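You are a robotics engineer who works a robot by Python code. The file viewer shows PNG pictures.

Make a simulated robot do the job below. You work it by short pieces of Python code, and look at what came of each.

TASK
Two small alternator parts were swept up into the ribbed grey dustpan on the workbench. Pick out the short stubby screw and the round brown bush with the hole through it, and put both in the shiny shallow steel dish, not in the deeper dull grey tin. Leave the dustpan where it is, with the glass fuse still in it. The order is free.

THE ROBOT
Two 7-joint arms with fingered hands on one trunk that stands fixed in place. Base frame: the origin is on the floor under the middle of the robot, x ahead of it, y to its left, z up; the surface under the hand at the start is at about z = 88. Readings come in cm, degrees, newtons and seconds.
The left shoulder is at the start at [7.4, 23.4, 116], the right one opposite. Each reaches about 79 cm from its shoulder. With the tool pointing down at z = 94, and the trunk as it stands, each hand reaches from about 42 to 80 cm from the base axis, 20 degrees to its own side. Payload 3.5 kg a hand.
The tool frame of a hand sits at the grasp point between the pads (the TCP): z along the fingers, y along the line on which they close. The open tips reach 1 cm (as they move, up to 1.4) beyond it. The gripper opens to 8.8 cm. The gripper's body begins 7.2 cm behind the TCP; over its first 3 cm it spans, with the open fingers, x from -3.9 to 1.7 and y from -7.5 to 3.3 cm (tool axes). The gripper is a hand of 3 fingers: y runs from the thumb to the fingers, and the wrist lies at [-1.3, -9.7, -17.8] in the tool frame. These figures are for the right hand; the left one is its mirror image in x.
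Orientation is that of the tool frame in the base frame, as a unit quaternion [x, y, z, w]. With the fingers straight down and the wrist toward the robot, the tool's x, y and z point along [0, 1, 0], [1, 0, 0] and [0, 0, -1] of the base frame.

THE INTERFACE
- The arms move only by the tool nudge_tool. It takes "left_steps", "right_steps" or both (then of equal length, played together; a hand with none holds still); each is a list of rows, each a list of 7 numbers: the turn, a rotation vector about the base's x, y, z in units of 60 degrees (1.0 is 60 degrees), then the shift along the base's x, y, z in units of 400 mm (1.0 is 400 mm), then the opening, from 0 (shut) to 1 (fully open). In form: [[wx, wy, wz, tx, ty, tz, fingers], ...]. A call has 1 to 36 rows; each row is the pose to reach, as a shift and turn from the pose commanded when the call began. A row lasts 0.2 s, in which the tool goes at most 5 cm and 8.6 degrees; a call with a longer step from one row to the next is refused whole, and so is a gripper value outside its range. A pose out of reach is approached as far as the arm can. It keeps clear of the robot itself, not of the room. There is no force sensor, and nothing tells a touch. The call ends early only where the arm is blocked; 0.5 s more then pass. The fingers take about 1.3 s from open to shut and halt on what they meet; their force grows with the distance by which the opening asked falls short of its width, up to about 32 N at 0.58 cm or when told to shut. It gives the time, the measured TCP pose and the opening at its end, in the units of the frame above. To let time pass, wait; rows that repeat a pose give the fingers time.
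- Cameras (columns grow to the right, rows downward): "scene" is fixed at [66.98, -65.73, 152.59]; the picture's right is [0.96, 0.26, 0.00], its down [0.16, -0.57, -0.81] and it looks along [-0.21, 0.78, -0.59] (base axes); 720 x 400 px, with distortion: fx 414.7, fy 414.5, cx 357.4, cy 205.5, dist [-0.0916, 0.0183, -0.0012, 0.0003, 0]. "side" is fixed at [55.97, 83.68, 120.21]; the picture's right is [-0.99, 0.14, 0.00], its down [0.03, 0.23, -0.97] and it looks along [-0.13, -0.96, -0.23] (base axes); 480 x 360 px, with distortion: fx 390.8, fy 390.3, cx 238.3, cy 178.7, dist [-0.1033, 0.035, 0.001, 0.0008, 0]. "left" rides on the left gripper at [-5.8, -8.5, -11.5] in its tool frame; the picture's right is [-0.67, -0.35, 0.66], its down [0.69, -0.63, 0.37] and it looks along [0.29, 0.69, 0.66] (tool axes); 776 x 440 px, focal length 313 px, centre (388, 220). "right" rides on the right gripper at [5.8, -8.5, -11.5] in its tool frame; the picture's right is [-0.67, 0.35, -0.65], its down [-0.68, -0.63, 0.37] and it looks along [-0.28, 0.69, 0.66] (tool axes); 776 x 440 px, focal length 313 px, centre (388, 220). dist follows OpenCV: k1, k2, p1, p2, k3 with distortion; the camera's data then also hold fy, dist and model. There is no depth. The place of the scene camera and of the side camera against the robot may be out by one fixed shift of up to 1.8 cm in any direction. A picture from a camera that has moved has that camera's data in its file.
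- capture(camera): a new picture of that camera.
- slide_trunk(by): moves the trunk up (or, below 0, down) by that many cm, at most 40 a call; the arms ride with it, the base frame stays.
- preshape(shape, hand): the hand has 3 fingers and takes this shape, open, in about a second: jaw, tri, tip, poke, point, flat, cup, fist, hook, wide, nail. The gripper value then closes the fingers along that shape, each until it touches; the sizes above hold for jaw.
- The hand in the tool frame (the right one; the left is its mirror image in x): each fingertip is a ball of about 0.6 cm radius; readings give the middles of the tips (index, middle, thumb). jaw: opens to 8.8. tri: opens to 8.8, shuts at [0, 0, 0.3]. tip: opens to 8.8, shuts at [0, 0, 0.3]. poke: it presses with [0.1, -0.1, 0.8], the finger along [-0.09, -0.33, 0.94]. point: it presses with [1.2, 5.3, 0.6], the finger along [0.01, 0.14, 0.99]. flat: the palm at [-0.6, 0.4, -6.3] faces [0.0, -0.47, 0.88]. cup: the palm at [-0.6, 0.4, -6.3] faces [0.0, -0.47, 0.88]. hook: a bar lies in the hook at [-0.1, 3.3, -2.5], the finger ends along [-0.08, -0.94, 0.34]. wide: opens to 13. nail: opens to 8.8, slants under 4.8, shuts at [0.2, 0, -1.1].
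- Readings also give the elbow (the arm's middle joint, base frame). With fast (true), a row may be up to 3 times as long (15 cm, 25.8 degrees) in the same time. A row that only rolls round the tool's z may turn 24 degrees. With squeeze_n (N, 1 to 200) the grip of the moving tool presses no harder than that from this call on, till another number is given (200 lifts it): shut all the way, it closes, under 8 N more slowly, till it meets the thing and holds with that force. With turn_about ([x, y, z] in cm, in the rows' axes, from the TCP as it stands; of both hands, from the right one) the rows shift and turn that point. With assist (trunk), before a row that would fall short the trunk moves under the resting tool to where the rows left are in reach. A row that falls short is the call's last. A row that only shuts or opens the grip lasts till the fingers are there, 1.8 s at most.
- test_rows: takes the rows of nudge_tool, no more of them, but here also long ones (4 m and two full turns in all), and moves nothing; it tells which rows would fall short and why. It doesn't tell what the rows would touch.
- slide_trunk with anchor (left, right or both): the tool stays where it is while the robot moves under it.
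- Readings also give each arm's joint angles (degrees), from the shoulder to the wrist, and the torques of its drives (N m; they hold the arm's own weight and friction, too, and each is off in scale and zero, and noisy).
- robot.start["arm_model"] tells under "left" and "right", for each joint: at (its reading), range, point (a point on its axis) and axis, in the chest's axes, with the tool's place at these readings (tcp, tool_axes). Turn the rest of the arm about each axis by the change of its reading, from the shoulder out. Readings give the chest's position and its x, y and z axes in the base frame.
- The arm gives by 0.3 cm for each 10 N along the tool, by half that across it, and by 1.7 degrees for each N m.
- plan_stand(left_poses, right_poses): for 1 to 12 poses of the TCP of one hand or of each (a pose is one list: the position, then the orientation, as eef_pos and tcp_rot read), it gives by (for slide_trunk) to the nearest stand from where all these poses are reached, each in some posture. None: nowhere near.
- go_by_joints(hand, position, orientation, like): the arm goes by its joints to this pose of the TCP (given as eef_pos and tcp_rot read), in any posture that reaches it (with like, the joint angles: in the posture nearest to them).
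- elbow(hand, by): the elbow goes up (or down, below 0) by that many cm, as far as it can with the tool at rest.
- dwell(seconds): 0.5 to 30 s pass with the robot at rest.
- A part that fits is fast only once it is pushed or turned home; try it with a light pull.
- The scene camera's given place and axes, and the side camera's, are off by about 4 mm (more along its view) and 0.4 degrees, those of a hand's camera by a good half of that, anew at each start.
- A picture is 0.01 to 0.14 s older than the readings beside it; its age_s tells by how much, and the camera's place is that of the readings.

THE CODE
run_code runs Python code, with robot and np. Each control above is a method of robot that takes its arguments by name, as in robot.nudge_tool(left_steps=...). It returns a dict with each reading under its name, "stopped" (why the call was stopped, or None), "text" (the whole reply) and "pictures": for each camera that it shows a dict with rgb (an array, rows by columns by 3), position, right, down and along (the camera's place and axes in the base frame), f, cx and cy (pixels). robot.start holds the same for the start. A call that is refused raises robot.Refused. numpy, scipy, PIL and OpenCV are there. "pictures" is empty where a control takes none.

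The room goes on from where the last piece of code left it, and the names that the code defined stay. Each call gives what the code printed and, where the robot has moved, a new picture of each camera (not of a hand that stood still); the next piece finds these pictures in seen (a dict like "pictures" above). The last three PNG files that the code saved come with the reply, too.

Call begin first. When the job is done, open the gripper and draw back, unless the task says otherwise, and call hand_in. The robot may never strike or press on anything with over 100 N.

Request:
begin()

```text
The code runs in /workdir/runs/start0.
time_s: 0.0
left_eef_pos: [42.7, 23.37, 116.51]
left_tcp_rot: [0.707, 0.707, -0.002, 0.0]
left_width: 8.76
left_shape: jaw
left_fingertips: [[-0.5, 4.91, 0.2], [0.91, 5.02, 0.4], [-0.01, -4.98, 0.14]]
left_joint angles: [91.1, 86.6, -42.9, 127.1, 124.9, -112.6, 100.7]
left_joint torques: [7.46, 2.33, 4.32, -2.83, -0.24, -0.05, 0.03]
left_elbow: [20.89, 49.26, 124.41]
right_eef_pos: [38.97, -10.6, 112.58]
right_tcp_rot: [0.706, 0.708, 0.0, 0.001]
right_width: 8.74
right_shape: jaw
right_fingertips: [[0.54, 4.97, 0.16], [-0.89, 5.09, 0.37], [0.02, -4.93, 0.08]]
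right_joint angles: [113.9, 67.1, -67.5, 134.6, 121.3, -111.7, 129.9]
right_joint torques: [6.52, 2.17, 2.83, -2.73, -0.26, -0.15, 0.04]
right_elbow: [28.39, -40.66, 129.42]
trunk travel left (down, up): [-22.5, 23.0]
chest position: [1.42, 0.12, 114.78]
chest axes: [[0.9898, -0.0001, -0.1425], [0.0, 1.0, -0.0005], [0.1425, 0.0005, 0.9898]]
at 0 s; pictures: scene, right, left, side
```

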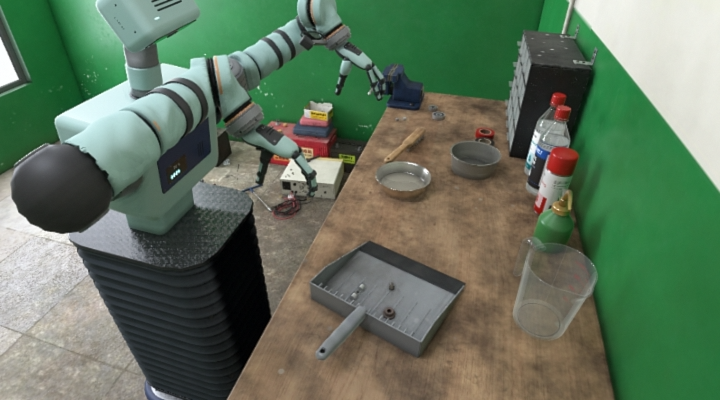

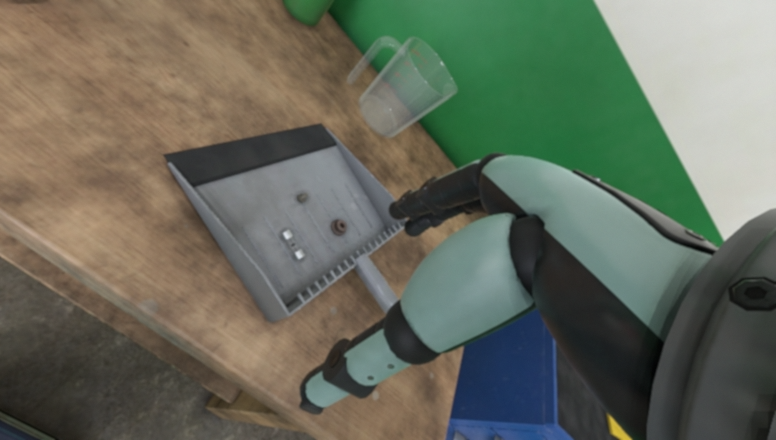

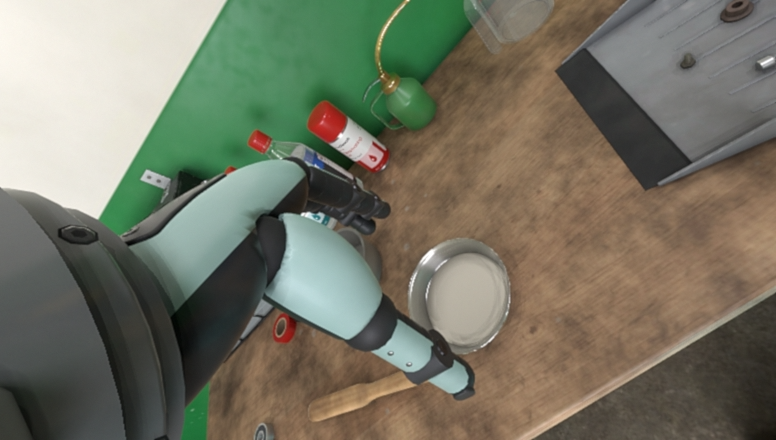

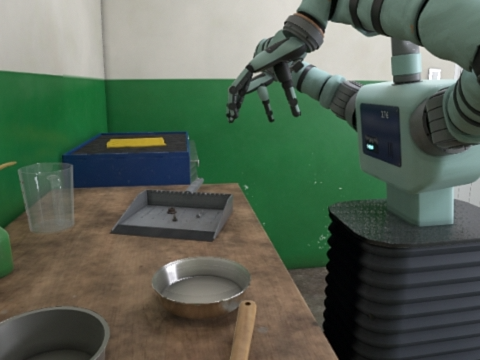

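```python
import numpy as np, cv2
from PIL import Image
st=robot.start
print(st.keys())
P=st['pictures']
for k,p in P.items():
    print(k,{a:(b if a!='rgb' else b.shape) for a,b in p.items()})
def crop(p,x0,y0,x1,y1,s,name):
    im=Image.fromarray(p['rgb'][y0:y1,x0:x1]).resize(((x1-x0)*s,(y1-y0)*s),Image.BICUBIC)
    im.save(name)
crop(P['scene'],300,230,480,370,6,'a.png')
crop(P['right'],240,150,400,310,6,'b.png')
crop(P['side'],100,170,260,330,6,'c.png')
print(st['arm_model'])
```

```text
dict_keys(['stopped', 'text', 'time_s', 'left_eef_pos', 'left_tcp_rot', 'left_width', 'left_shape', 'left_fingertips', 'left_joint angles', 'left_joint torques', 'left_elbow', 'right_eef_pos', 'right_tcp_rot', 'right_width', 'right_shape', 'right_fingertips', 'right_joint angles', 'right_joint torques', 'right_elbow', 'trunk travel left (down, up)', 'chest position', 'chest axes', 'pictures', 'arm_model'])
scene {'position': array([ 66.98, -65.73, 152.59]), 'right': array([0.9649, 0.2628, 0.    ]), 'down': array([ 0.1554, -0.5708, -0.8063]), 'along': array([-0.2119,  0.7779, -0.5916]), 'f': 414.7, 'cx': 357.4, 'cy': 205.5, 'fy': 414.5, 'dist': array([-0.0916,  0.0183, -0.0012,  0.0003,  0.    ]), 'model': 'radial', 'age_s': 0.038, 'rgb': (400, 720, 3)}
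right {'position': array([ 30.52,  -4.88, 124.09]), 'right': array([ 0.3499, -0.6687,  0.6561]), 'down': array([-0.6294, -0.6865, -0.3641]), 'along': array([ 0.6939, -0.2856, -0.661 ]), 'f': 312.7, 'cx': 388.0, 'cy': 220.0, 'age_s': 0.037, 'rgb': (440, 776, 3)}
left {'position': array([ 34.23,  17.62, 128.12]), 'right': array([-0.3488, -0.6712, -0.6541]), 'down': array([-0.6311,  0.6842, -0.3655]), 'along': array([ 0.6929,  0.2853, -0.6622]), 'f': 312.7, 'cx': 388.0, 'cy': 220.0, 'age_s': 0.034, 'rgb': (440, 776, 3)}
side {'position': array([ 55.97,  83.68, 120.21]), 'right': array([-0.9905,  0.1377,  0.    ]), 'down': array([ 0.0315,  0.2264, -0.9735]), 'along': array([-0.1341, -0.9642, -0.2286]), 'f': 390.8, 'cx': 238.3, 'cy': 178.7, 'fy': 390.3, 'dist': array([-0.1033,  0.035 ,  0.001 ,  0.0008,  0.    ]), 'model': 'radial', 'age_s': 0.031, 'rgb': (360, 480, 3)}
{'left': {'at': [91.11, 86.58, -42.93, 127.15, 124.93, -112.59, 100.74], 'range': [[-66.0, 170.0], [-23.0, 147.0], [-147.0, 147.0], [2.0, 144.0], [-164.0, 164.0], [-164.0, 164.0], [-172.0, 172.0]], 'point': [[3.67, 17.25, 0.1], [5.66, 23.38, 2.04], [8.83, 31.44, 4.61], [18.02, 48.95, 12.46], [22.51, 42.01, 17.35], [28.02, 24.58, 23.95], [31.93, 24.58, 20.08]], 'axis': [[0.0009, -0.9552, -0.296], [-0.022, -0.2959, 0.955], [-0.3511, -0.8921, -0.2845], [0.7003, -0.0485, -0.7122], [-0.2834, 0.8968, -0.3398], [-0.9541, 0.1604, -0.2529], [-0.7108, -0.0002, 0.7034]], 'slides': [False, False, False, False, False, False, False], 'tcp': [40.17, 23.32, 7.75], 'tool_axes': [[-0.0008, 1.0, -0.0005], [0.9895, 0.0009, 0.1443], [0.1443, -0.0004, -0.9895]]}, 'right': {'at': [113.87, 67.06, -67.47, 134.55, 121.26, -111.67, 129.93], 'range': [[-66.0, 170.0], [-23.0, 147.0], [-147.0, 147.0], [2.0, 144.0], [-164.0, 164.0], [-164.0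, 164.0], [-172.0, 172.0]], 'point': [[3.67, -17.36, 0.08], [5.49, -23.27, 2.75], [10.8, -29.17, 7.06], [24.61, -40.77, 18.35], [26.23, -31.45, 19.98], [24.99, -12.06, 19.49], [28.9, -12.05, 15.62]], 'axis': [[-0.0007, -0.9555, 0.2951], [0.4071, -0.2698, -0.8726], [0.5881, -0.6535, 0.4765], [-0.6438, -0.0217, 0.7649], [-0.0637, 0.9977, -0.0253], [0.8218, 0.5569, 0.1201], [0.7109, 0.0008, -0.7033]], 'slides': [False, False, False, False, False, False, False], 'tcp': [37.14, -10.78, 3.29], 'tool_axes': [[-0.0013, 1.0, -0.0002], [0.9895, 0.0013, 0.1445], [0.1445, 0.0, -0.9895]]}}
at 0 s; pictures: a.png, b.png, c.png
```

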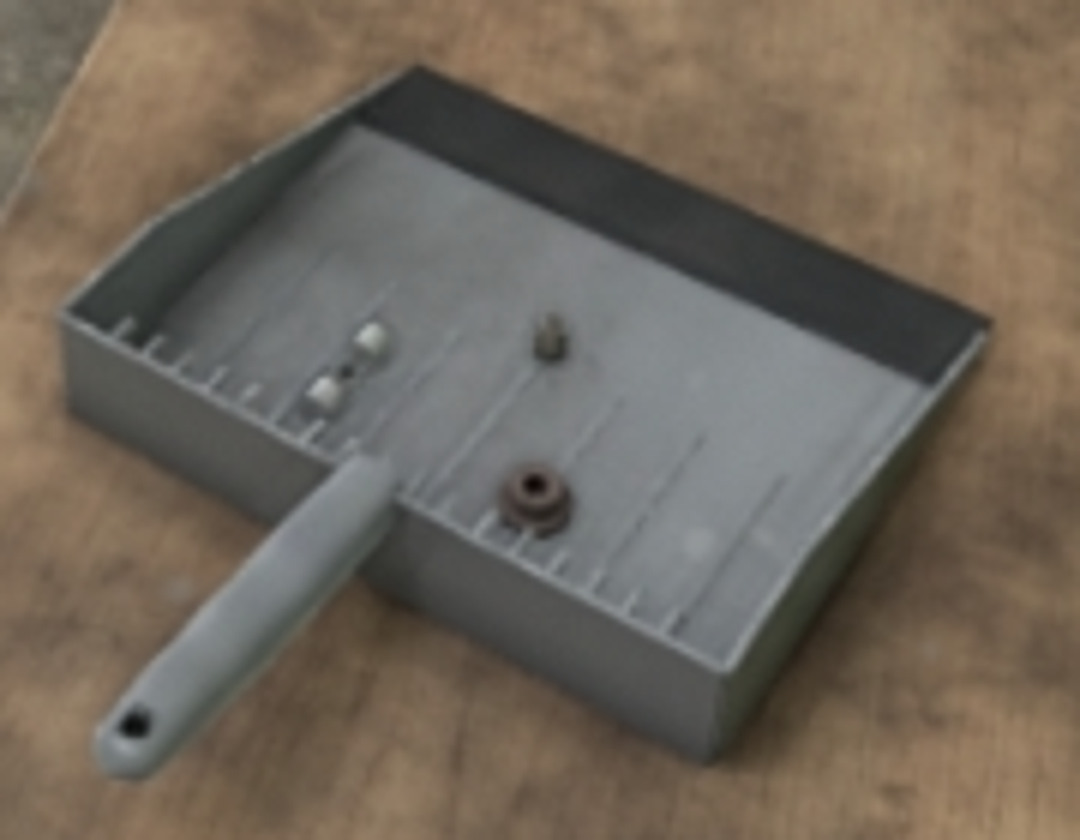

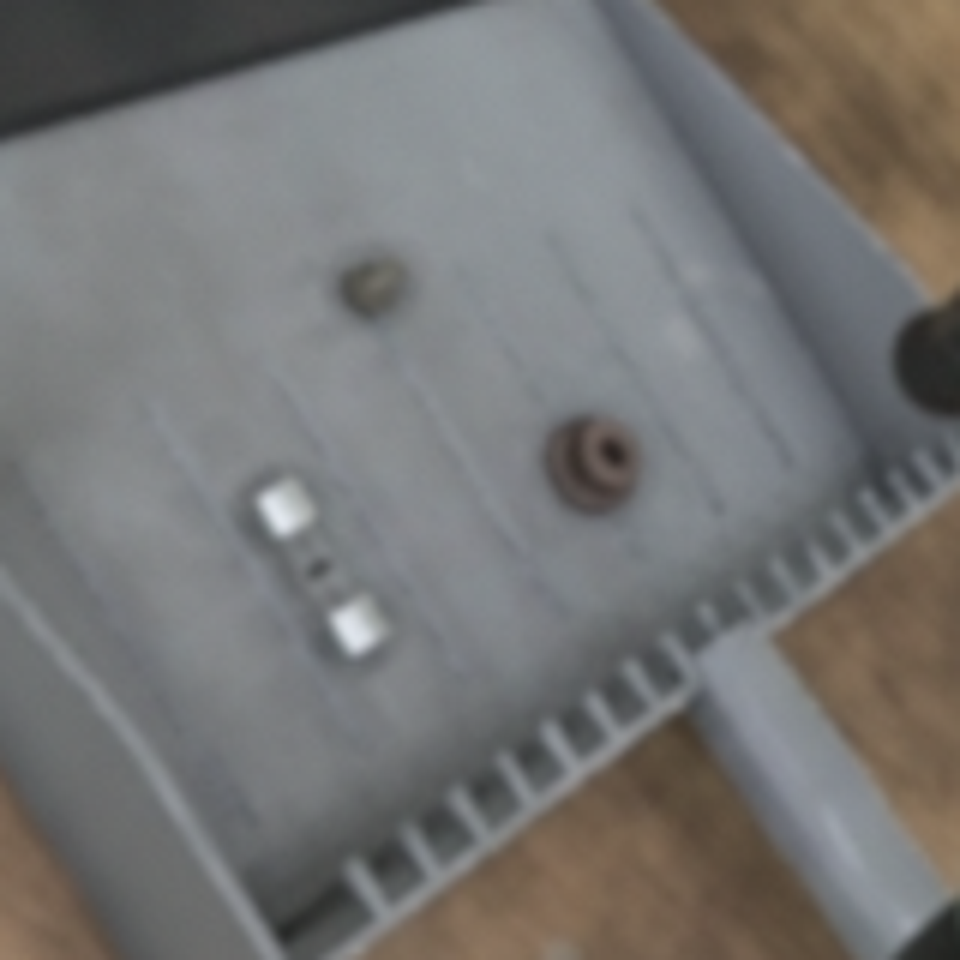

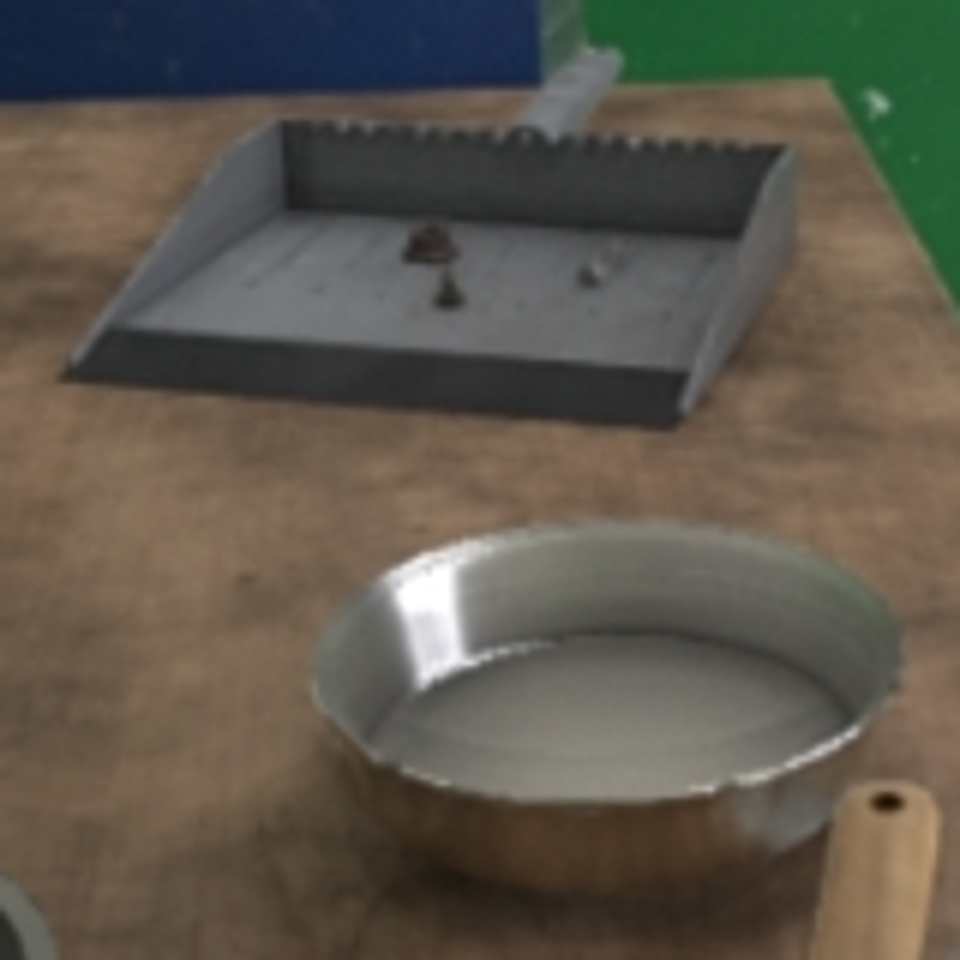

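```python
from scipy.spatial.transform import Rotation as R
def ray(p,u,v):
    f=p['f'];fy=p.get('fy',f)
    if 'dist' in p:
        K=np.array([[f,0,p['cx']],[0,fy,p['cy']],[0,0,1.]])
        x,y=cv2.undistortPoints(np.array([[[u,v]]],float),K,np.array(p['dist'],float))[0,0]
    else:
        x,y=(u-p['cx'])/f,(v-p['cy'])/fy
    d=np.array(p['along'])+x*np.array(p['right'])+y*np.array(p['down'])
    return np.array(p['position'],float),d/np.linalg.norm(d)
def onz(p,u,v,z):
    o,d=ray(p,u,v);return o+d*(z-o[2])/d[2]
def proj(p,X):
    X=np.array(X,float)-p['position']
    c=np.array([X@p['right'],X@p['down'],X@p['along']])
    x,y=c[0]/c[2],c[1]/c[2]
    if 'dist' in p:
        k1,k2,p1,p2,k3=p['dist'];r2=x*x+y*y
        s=1+k1*r2+k2*r2*r2+k3*r2**3
        x,y=x*s+2*p1*x*y+p2*(r2+2*x*x),y*s+p1*(r2+2*y*y)+2*p2*x*y
    return np.array([p['cx']+p['f']*x,p['cy']+p.get('fy',p['f'])*y])
def tri(obs):
    A=np.zeros((3,3));b=np.zeros(3);rs=[]
    for p,u,v in obs:
        o,d=ray(p,u,v);M=np.eye(3)-np.outer(d,d);A+=M;b+=M@o;rs.append((o,M))
    X=np.linalg.solve(A,b)
    return X.round(2),[round(float(np.linalg.norm(M@(X-o))),2) for o,M in rs]
P0=P
S,Rr,L,Sd=P['scene'],P['right'],P['left'],P['side']
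def cs(x,y,x0,y0,s): return (x0+(x+.5)/s-.5,y0+(y+.5)/s-.5)
bush=[(S,*cs(533,485,300,230,6)),(Rr,*cs(612,456,240,150,6)),(Sd,*cs(430,232,100,170,6))]
print('bush top',tri(bush))
scr=[(S,*cs(550,346,300,230,6)),(Rr,*cs(372,289,240,150,6)),(Sd,*cs(449,298,100,170,6)),(L,688,62)]
print('screw head',tri(scr),tri([scr[1],scr[3]]))
print('lip corner1',tri([(S,*cs(418,66,300,230,6)),(Rr,165,154),(Sd,*cs(677,428,100,170,6)),(L,646,190)]),tri([(Rr,165,154),(L,646,190)]))
print('lip corner2',tri([(S,*cs(993,322,300,230,6)),(Rr,322,124),(Sd,*cs(63,377,100,170,6)),(L,556,70)]),tri([(Rr,322,124),(L,556,70)]))
print('back corner1',tri([(S,*cs(62,315,300,230,6)),(Rr,289,315),(Sd,*cs(795,148,100,170,6))]))
print('back corner2',tri([(S,*cs(728,668,300,230,6)),(Sd,*cs(278,120,100,170,6))]))
print('fuse',tri([(S,*cs(346,370,300,230,6)),(Rr,*cs(320,570,240,150,6))]))
print('dish rim ctr',tri([(S,403,177),(L,460,295),(Sd,*cs(608,662,100,170,6))]))
crop(L,640,0,776,110,7,'a.png')
crop(L,380,210,540,380,5,'b.png')
crop(S,360,120,520,220,6,'c.png')
```

```text
bush top (array([ 59.39, -14.03,  89.52]), [0.31, 0.31, 0.55])
screw head (array([58.5 , -7.36, 88.8 ]), [0.2, 0.29, 0.51, 0.19]) (array([57.98, -7.11, 89.26]), [0.06, 0.06])
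lip corner1 (array([50.33,  6.29, 88.29]), [0.15, 0.32, 0.44, 0.21]) (array([49.88,  6.38, 88.85]), [0.02, 0.02])
lip corner2 (array([73.12, -1.62, 88.15]), [0.13, 0.22, 0.4, 0.26]) (array([72.43, -1.45, 88.58]), [0.06, 0.06])
back corner1 (array([ 43.47, -14.04,  92.8 ]), [0.19, 0.41, 0.55])
back corner2 (array([ 66.56, -21.92,  92.92]), [0.33, 0.33])
fuse (array([ 51.87, -10.3 ,  88.78]), [0.02, 0.02])
dish rim ctr (array([53.69, 29.76, 91.72]), [0.34, 0.73, 0.51])
at 0 s; pictures: a.png, b.png, c.png
```

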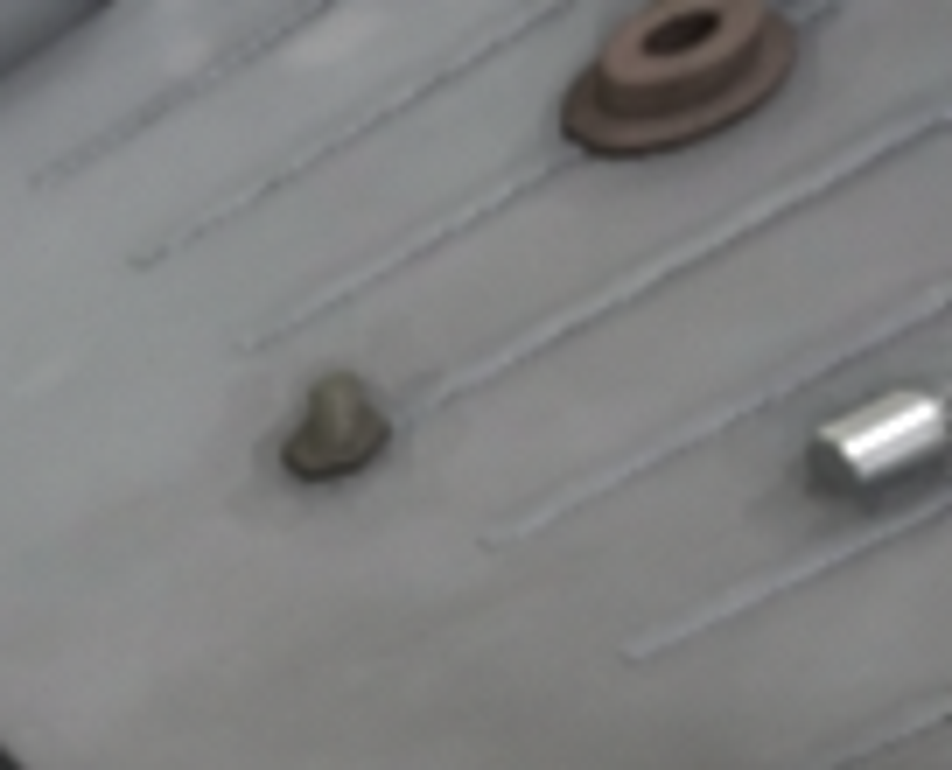

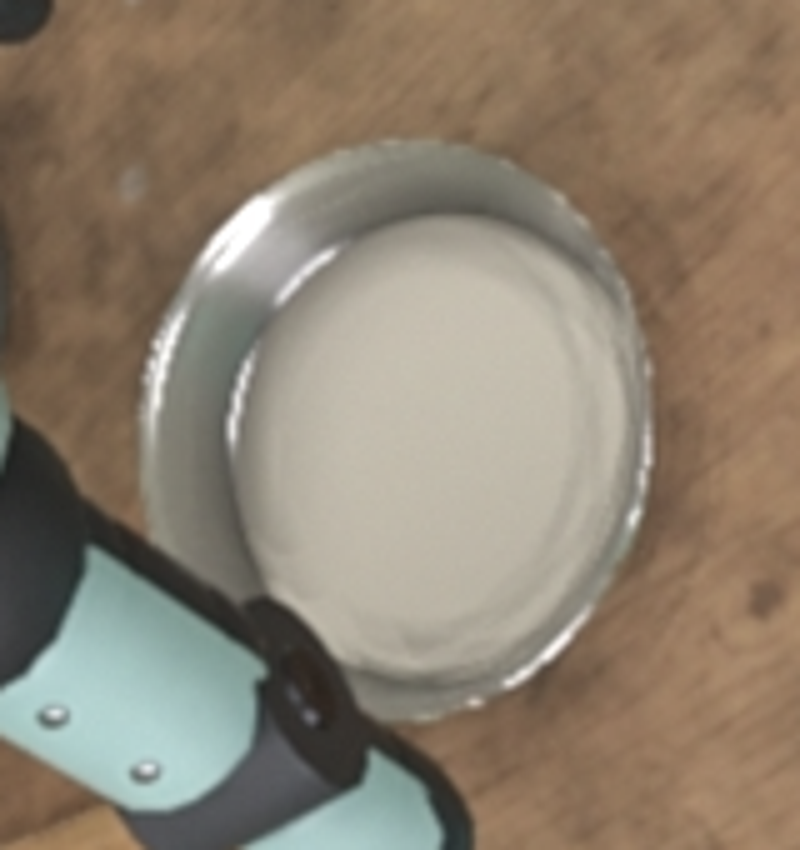

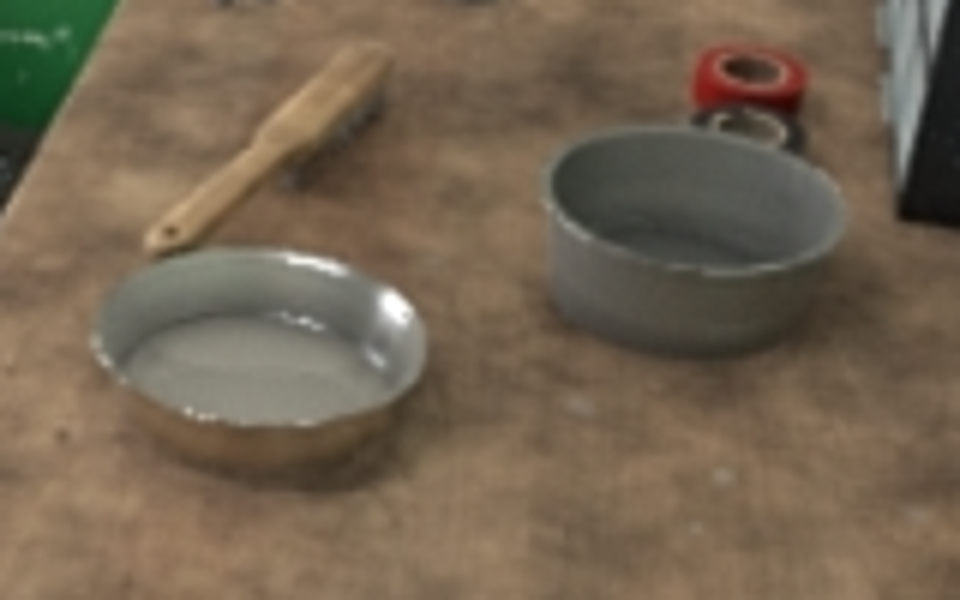

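```python
last=dict(robot.start)
def upd(r):
    global last
    for k,v in r.items():
        if k!='pictures': last[k]=v
    return r
def Q(yaw):
    return R.from_euler('z',yaw,degrees=True)*R.from_matrix(np.array([[0,1,0],[1,0,0],[0,0,-1.]]).T)
def pose(h): return np.array(last[h+'_eef_pos'],float),R.from_quat(last[h+'_tcp_rot'])
def mkrows(h,pos,rot,g,step=3.0,astep=6.0,hold=0):
    p0,r0=pose(h)
    d=np.array(pos,float)-p0
    w=(rot*r0.inv()).as_rotvec(degrees=True) if rot is not None else np.zeros(3)
    n=int(max(1,np.ceil(np.linalg.norm(d)/step),np.ceil(np.linalg.norm(w)/astep)))
    rows=[list(w*(i/n)/60)+list(d*(i/n)/40)+[g] for i in range(1,n+1)]
    rows+= [rows[-1]]*hold
    return [[float(x) for x in r] for r in rows]
def show(r,h):
    p,q=pose(h);m=q.as_matrix()
    print(h,'pos',p,'yaw',round(np.degrees(np.arctan2(m[1,1],m[0,1])),1),'z',m[:,2].round(3),'w',last[h+'_width'],'tips',last[h+'_fingertips'],'stopped',r['stopped'])
def move(h,pos,rot,g,step=3.0,astep=6.0,hold=0,**kw):
    r=upd(robot.nudge_tool(**{h+'_steps':mkrows(h,pos,rot,g,step,astep,hold)},**kw));show(r,h);return r
for yaw in(-19,-40):
    ps=[[58.3,-7.2,89]+list(Q(yaw).as_quat()),[59.3,-14,89]+list(Q(yaw).as_quat()),[59.3,-14,100]+list(Q(yaw).as_quat()),[53.7,29.8,90]+list(Q(yaw).as_quat())]
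    print(robot.plan_stand(left_poses=[[float(x) for x in p] for p in ps])['text'])
print(robot.test_rows(right_steps=mkrows('right',[38,-34,114],Q(0),1))['text'])
print(robot.test_rows(left_steps=mkrows('left',[59,-14,89],Q(-19),1))['text'])
```

```text
by: -10.0
by: -10.0
every row is in reach
right fingertips at the last pose, as now bent (base frame): [[42.9, -33.6, 113.9], [43.0, -35.0, 113.8], [33.0, -34.1, 114.0]]
every row is in reach
left fingertips at the last pose, as now bent (base frame): [[63.4, -16.1, 89.0], [63.9, -14.8, 88.9], [54.2, -12.4, 89.0]]
at 0 s; pictures: scene, side
```

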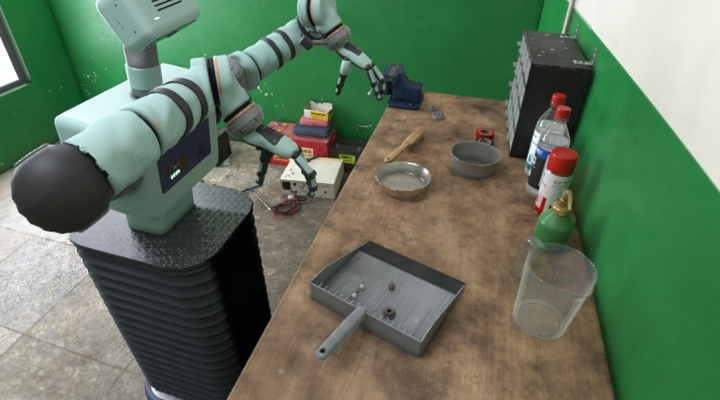

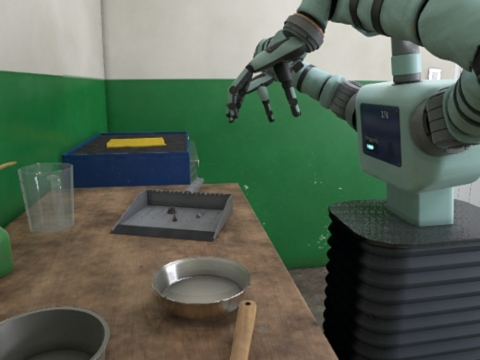

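```python
move('right',[36,-34,118],Q(0),1)
r=upd(robot.slide_trunk(by=-10));print(r['text'])
for sh in('tip','nail'):
    r=upd(robot.preshape(shape=sh,hand='left'));print(sh,last['left_width'],last['left_fingertips'])
    for g in(0.5,0.38,0.26,0.15,0.0):
        r=upd(robot.nudge_tool(left_steps=[[0,0,0,0,0,0,g]]*2));print(sh,g,last['left_width'],last['left_fingertips'],last['left_eef_pos'])
```

```text
right pos [ 36.04 -33.94 118.37] yaw 0.2 z [-0.001 -0.001 -1.   ] w 8.75 tips [[0.54, 4.97, 0.16], [-0.89, 5.09, 0.37], [0.02, -4.93, 0.08]] stopped None
time_s: 4.7
left_eef_pos: [42.57, 23.34, 106.58]
left_tcp_rot: [0.706, 0.708, -0.001, 0.0]
left_width: 8.76
left_shape: jaw
left_fingertips: [[-0.5, 4.91, 0.2], [0.91, 5.02, 0.4], [-0.01, -4.98, 0.14]]
left_joint angles: [108.6, 95.4, -47.1, 132.9, 133.0, -112.6, 103.5]
left_joint torques: [5.71, 0.43, 3.58, -3.48, -0.25, -0.02, 0.0]
left_elbow: [22.23, 50.03, 114.77]
right_eef_pos: [35.71, -34.13, 108.22]
right_tcp_rot: [0.706, 0.708, 0.0, 0.001]
right_width: 8.75
right_shape: jaw
right_fingertips: [[0.54, 4.97, 0.16], [-0.89, 5.09, 0.37], [0.02, -4.93, 0.08]]
right_joint angles: [77.1, 146.1, -31.9, 132.3, 146.9, -72.6, 46.9]
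right_joint torques: [0.04, 3.69, 2.1, -4.36, -0.06, 0.23, 0.08]
right_elbow: [-0.7, -44.73, 121.13]
trunk travel left (down, up): [-12.5, 33.0]
chest position: [5.8, -0.05, 103.99]
chest axes: [[0.9591, 0.0001, -0.283], [0.0, 1.0, 0.0001], [0.283, -0.0001, 0.9591]]
tip 8.62 [[-0.03, 4.77, 0.29], [0.74, -0.38, -3.6], [-0.01, -4.98, 0.14]]
tip 0.5 4.24 [[0.05, 2.84, 0.29], [0.65, -0.29, -4.01], [-0.01, -2.76, 0.2]] [42.68, 23.53, 106.66]
tip 0.38 3.38 [[-0.04, 2.18, 0.26], [0.71, -0.22, -3.89], [-0.06, -2.31, 0.19]] [42.68, 23.53, 106.64]
tip 0.26 2.1 [[-0.01, 1.52, 0.28], [0.64, -0.3, -3.99], [-0.04, -1.45, 0.16]] [42.68, 23.53, 106.64]
tip 0.15 0.99 [[0.04, 1.2, 0.34], [0.79, -0.28, -3.97], [0.04, -1.24, 0.31]] [42.68, 23.53, 106.64]
tip 0.0 0.0 [[-0.63, -1.72, -0.91], [0.82, -0.06, -4.25], [0.35, 1.01, -0.49]] [42.68, 23.53, 106.64]
nail 7.85 [[0.03, 4.39, 0.45], [0.74, -0.22, -4.07], [0.3, -4.27, 0.31]]
nail 0.5 4.35 [[0.08, 2.79, -1.02], [0.81, -0.23, -4.01], [-0.07, -2.95, -1.09]] [42.68, 23.53, 106.64]
nail 0.38 3.34 [[-0.06, 2.27, -1.04], [0.81, -0.23, -4.01], [-0.09, -2.32, -1.19]] [42.68, 23.53, 106.64]
nail 0.26 2.26 [[-0.2, 1.69, -0.98], [0.81, -0.23, -4.01], [-0.05, -1.8, -1.2]] [42.68, 23.53, 106.64]
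nail 0.15 1.16 [[-0.19, 1.21, -1.04], [0.68, -0.28, -3.91], [-0.23, -1.27, -1.16]] [42.68, 23.53, 106.64]
nail 0.0 0.03 [[-0.35, 0.19, -1.1], [0.69, -0.32, -4.16], [-0.21, -0.52, -1.13]] [42.68, 23.53, 106.64]
at 21 s; pictures: scene, right, left, side
```

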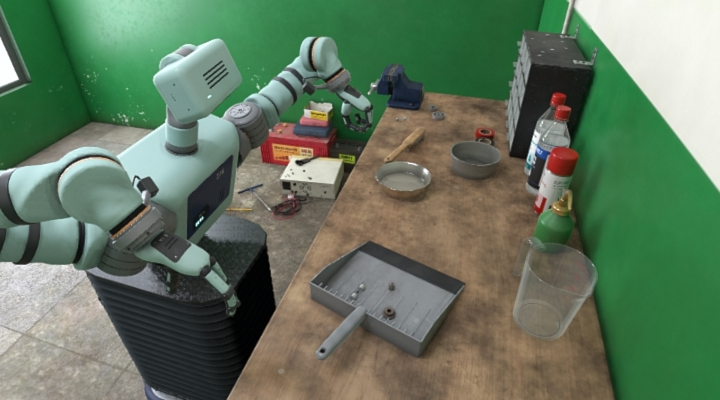

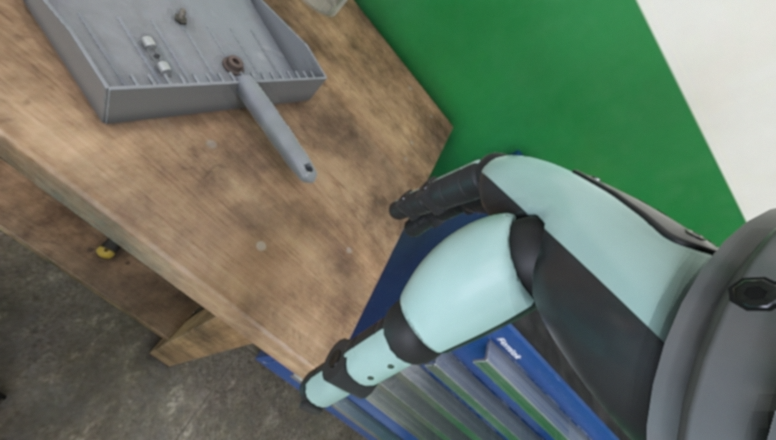

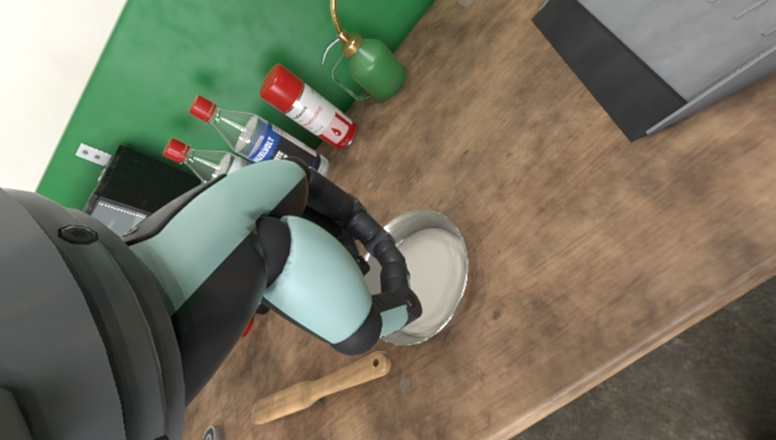

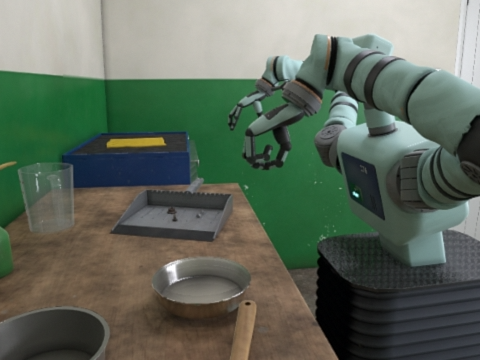

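```python
views=[]
def snap(cam='left'):
    r=robot.capture(camera=cam);return r['pictures'][cam]
def keep():
    p=snap();p=dict(p);p['tcp']=pose('left');p['tips']=np.array(last['left_fingertips']);views.append(p);return p
move('left',[54,-1,103],Q(-19),0.38)
p=keep()
crop(p,300,100,620,400,3,'a.png')
print(last['left_joint angles'],last['left_elbow'])
```

```text
left pos [ 53.88  -1.19 102.94] yaw -19.0 z [ 0.002 -0.003 -1.   ] w 3.2 tips [[-0.18, 2.18, -1.05], [0.69, -0.4, -4.0], [-0.12, -2.29, -1.15]] stopped None
[111.5, 42.8, -55.9, 101.5, 107.8, -111.7, 98.7] [40.41, 30.04, 111.61]
at 23 s; pictures: scene, left, side, a.png
```

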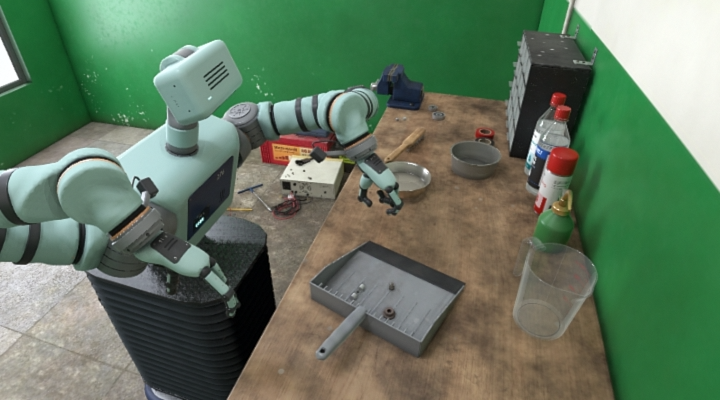

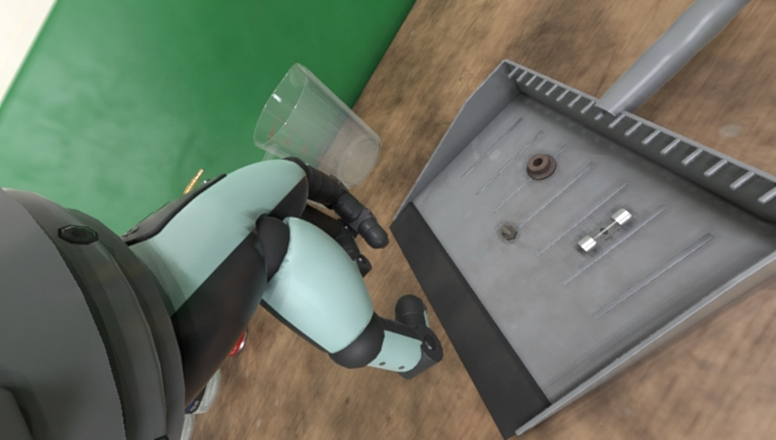

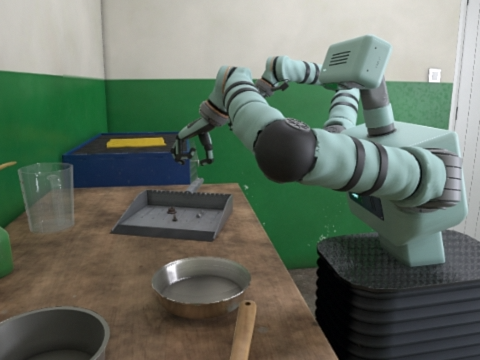

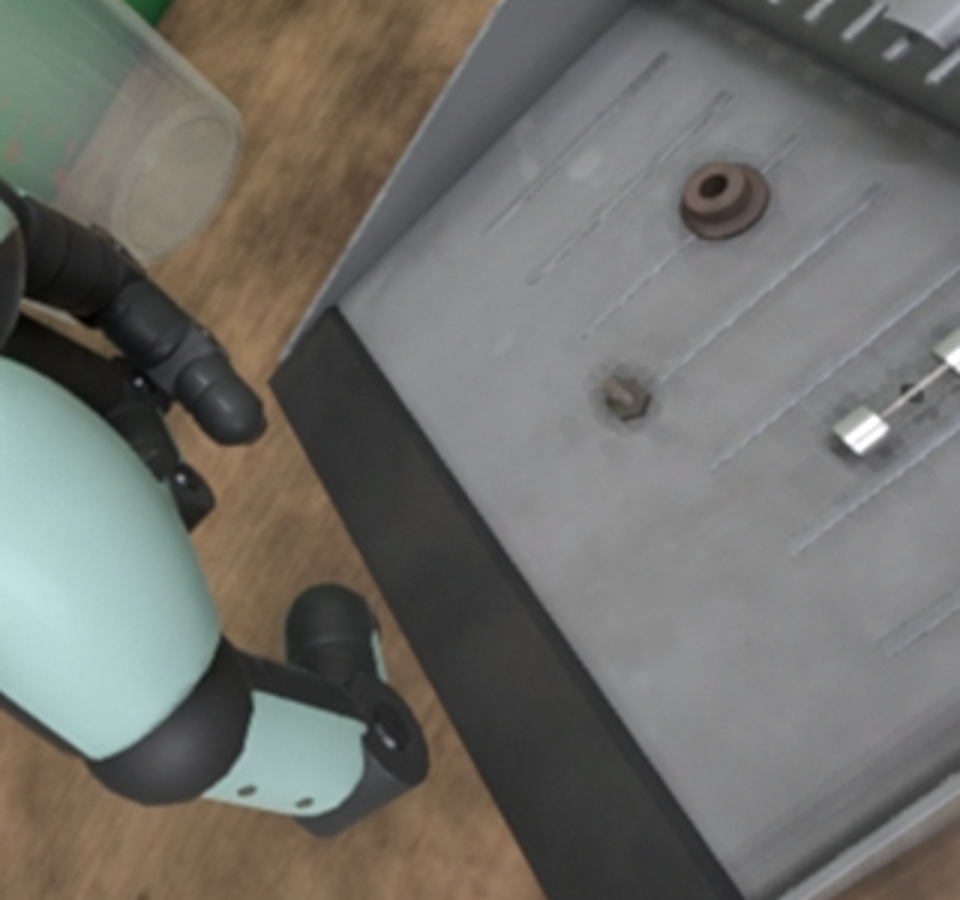

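```python
def cropat(p,X,half,s):
    u,v=proj(p,X);x0=int(round(u))-half;y0=int(round(v))-half
    im=Image.fromarray(p['rgb']).crop((x0,y0,x0+2*half,y0+2*half)).resize((2*half*s,2*half*s),Image.BICUBIC)
    return im,(x0,y0)
for tgt in ([62,3,97],[66,-7,97],[57,-9,97]):
    move('left',tgt,Q(-19),0.38,hold=1);keep()
def sheet(vs,Xs,half,s,name):
    W=2*half*s;im=Image.new('RGB',(W*len(vs),W*len(Xs)));org={}
    for i,p in enumerate(vs):
        for j,X in enumerate(Xs):
            c,o=cropat(p,X,half,s);im.paste(c,(i*W,j*W));org[i,j]=o
    im.save(name);return org
org=sheet(views,[[58.1,-7.2,89.2],[59.1,-14,89.5]],25,7,'a.png');print(org)
```

```text
left pos [61.89  2.89 97.02] yaw -19.1 z [ 0.003 -0.005 -1.   ] w 3.2 tips [[-0.18, 2.18, -1.05], [0.69, -0.4, -4.0], [-0.12, -2.29, -1.15]] stopped None
left pos [66.22 -6.78 96.86] yaw -19.0 z [-0.003  0.005 -1.   ] w 3.2 tips [[-0.18, 2.18, -1.05], [0.69, -0.4, -4.0], [-0.12, -2.29, -1.15]] stopped None
left pos [56.76 -9.24 97.17] yaw -19.1 z [-0.002  0.003 -1.   ] w 3.2 tips [[-0.18, 2.18, -1.05], [0.69, -0.4, -4.0], [-0.12, -2.29, -1.15]] stopped None
{(0, 0): (482, 208), (0, 1): (513, 137), (1, 0): (604, 169), (1, 1): (650, 57), (2, 0): (591, 374), (2, 1): (647, 235), (3, 0): (422, 298), (3, 1): (461, 207)}
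at 28 s; pictures: scene, left, side, a.png
```

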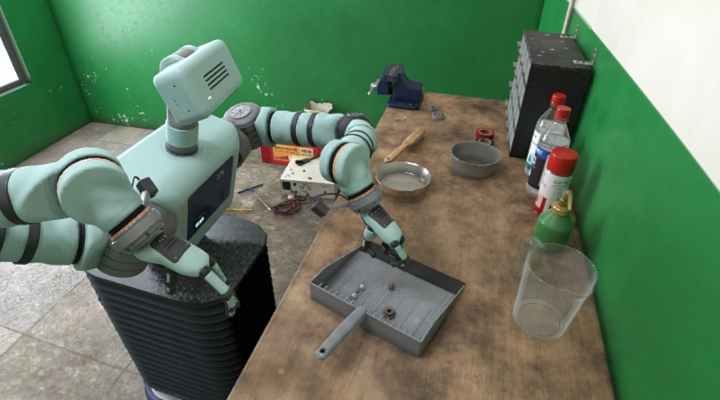

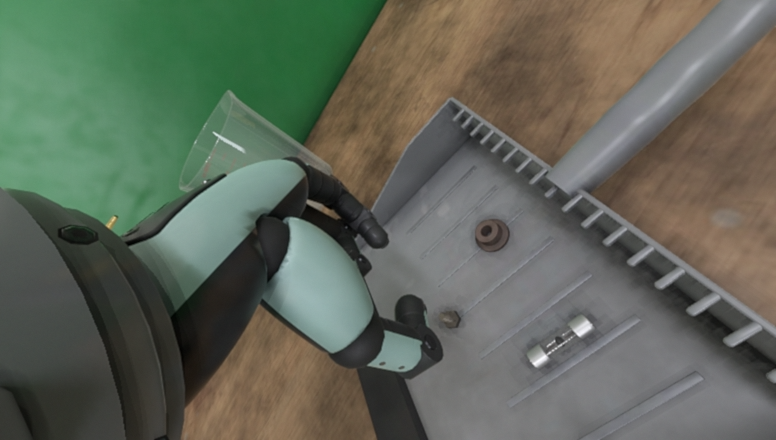

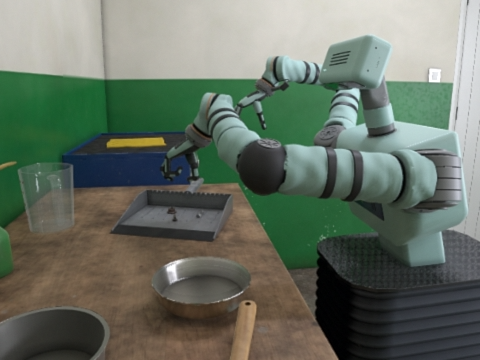

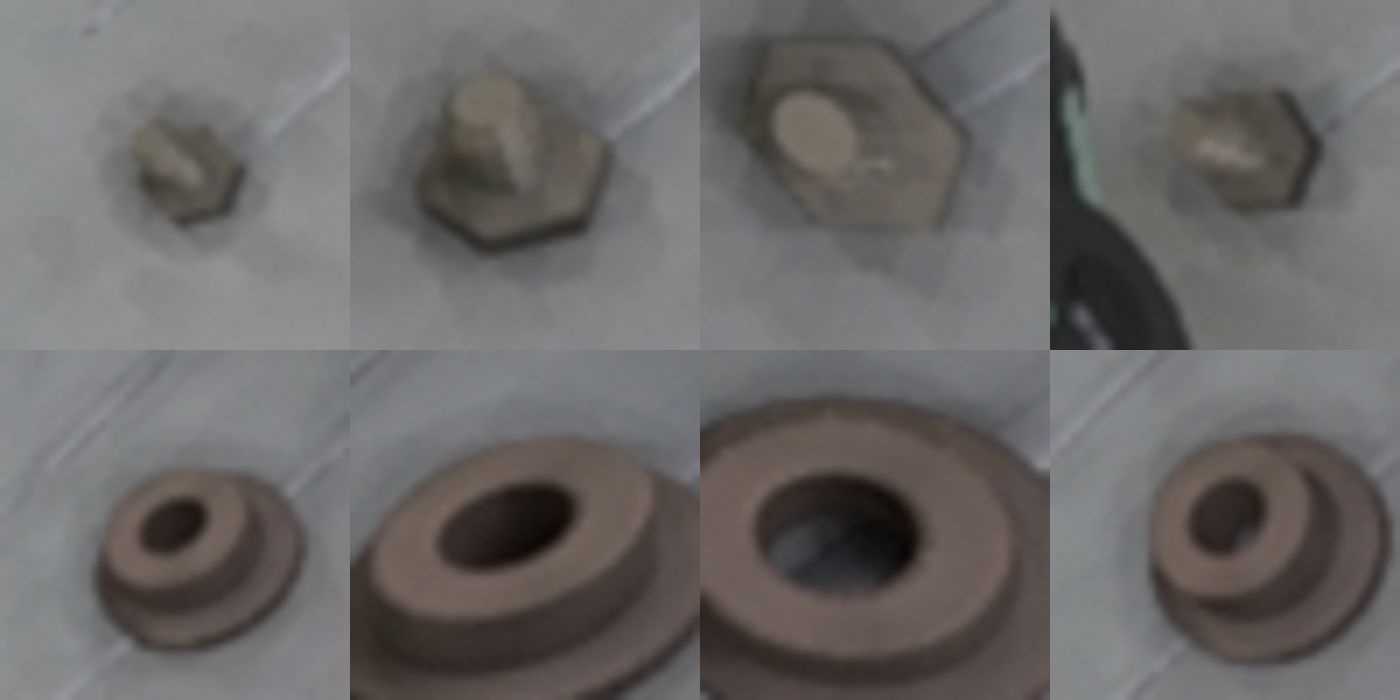

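```python
def ob(i,j,x,y,W=350,s=7):
    return (views[i],*cs(x-i*W,y-j*W,*org[i,j],s))
print('bush top',tri([ob(0,1,174,526),ob(1,1,508,527),ob(2,1,837,535),ob(3,1,1227,516)]))
print('screw tip',tri([ob(0,0,150,143),ob(1,0,488,99),ob(2,0,815,132),ob(3,0,1188,126)]))
print('head corner A',tri([ob(0,0,240,168),ob(1,0,610,150),ob(2,0,969,143),ob(3,0,1312,147)]))
print('head corner B',tri([ob(0,0,226,207),ob(1,0,586,217),ob(2,0,940,228),ob(3,0,1293,205)]))
print('head corner C',tri([ob(0,0,181,217),ob(1,0,487,238),ob(2,0,819,226),ob(3,0,1235,208)]))
for i in(1,2):
    Image.fromarray(views[i]['rgb'][:,380:]).resize((396*3,440*3),Image.BICUBIC).save(f'v{i}.png')
crop(views[3],340,190,620,420,4,'c.png')
p=views[3];t,q=p['tcp']
for k in range(3): print(proj(p,t+q.apply(p['tips'][k])))
```

```text
bush top (array([ 59.25, -14.03,  89.36]), [0.06, 0.09, 0.15, 0.07])
screw tip (array([58.38, -7.4 , 89.83]), [0.09, 0.11, 0.13, 0.09])
head corner A (array([57.87, -7.78, 88.56]), [0.07, 0.1, 0.11, 0.07])
head corner B (array([57.75, -7.22, 88.54]), [0.05, 0.09, 0.12, 0.07])
head corner C (array([58.22, -6.81, 88.59]), [0.12, 0.11, 0.18, 0.07])
[373.6988022 241.5592288]
[329.02930211 276.41970417]
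[405.49354171 315.80334225]
at 28 s; pictures: v1.png, v2.png, c.png
```

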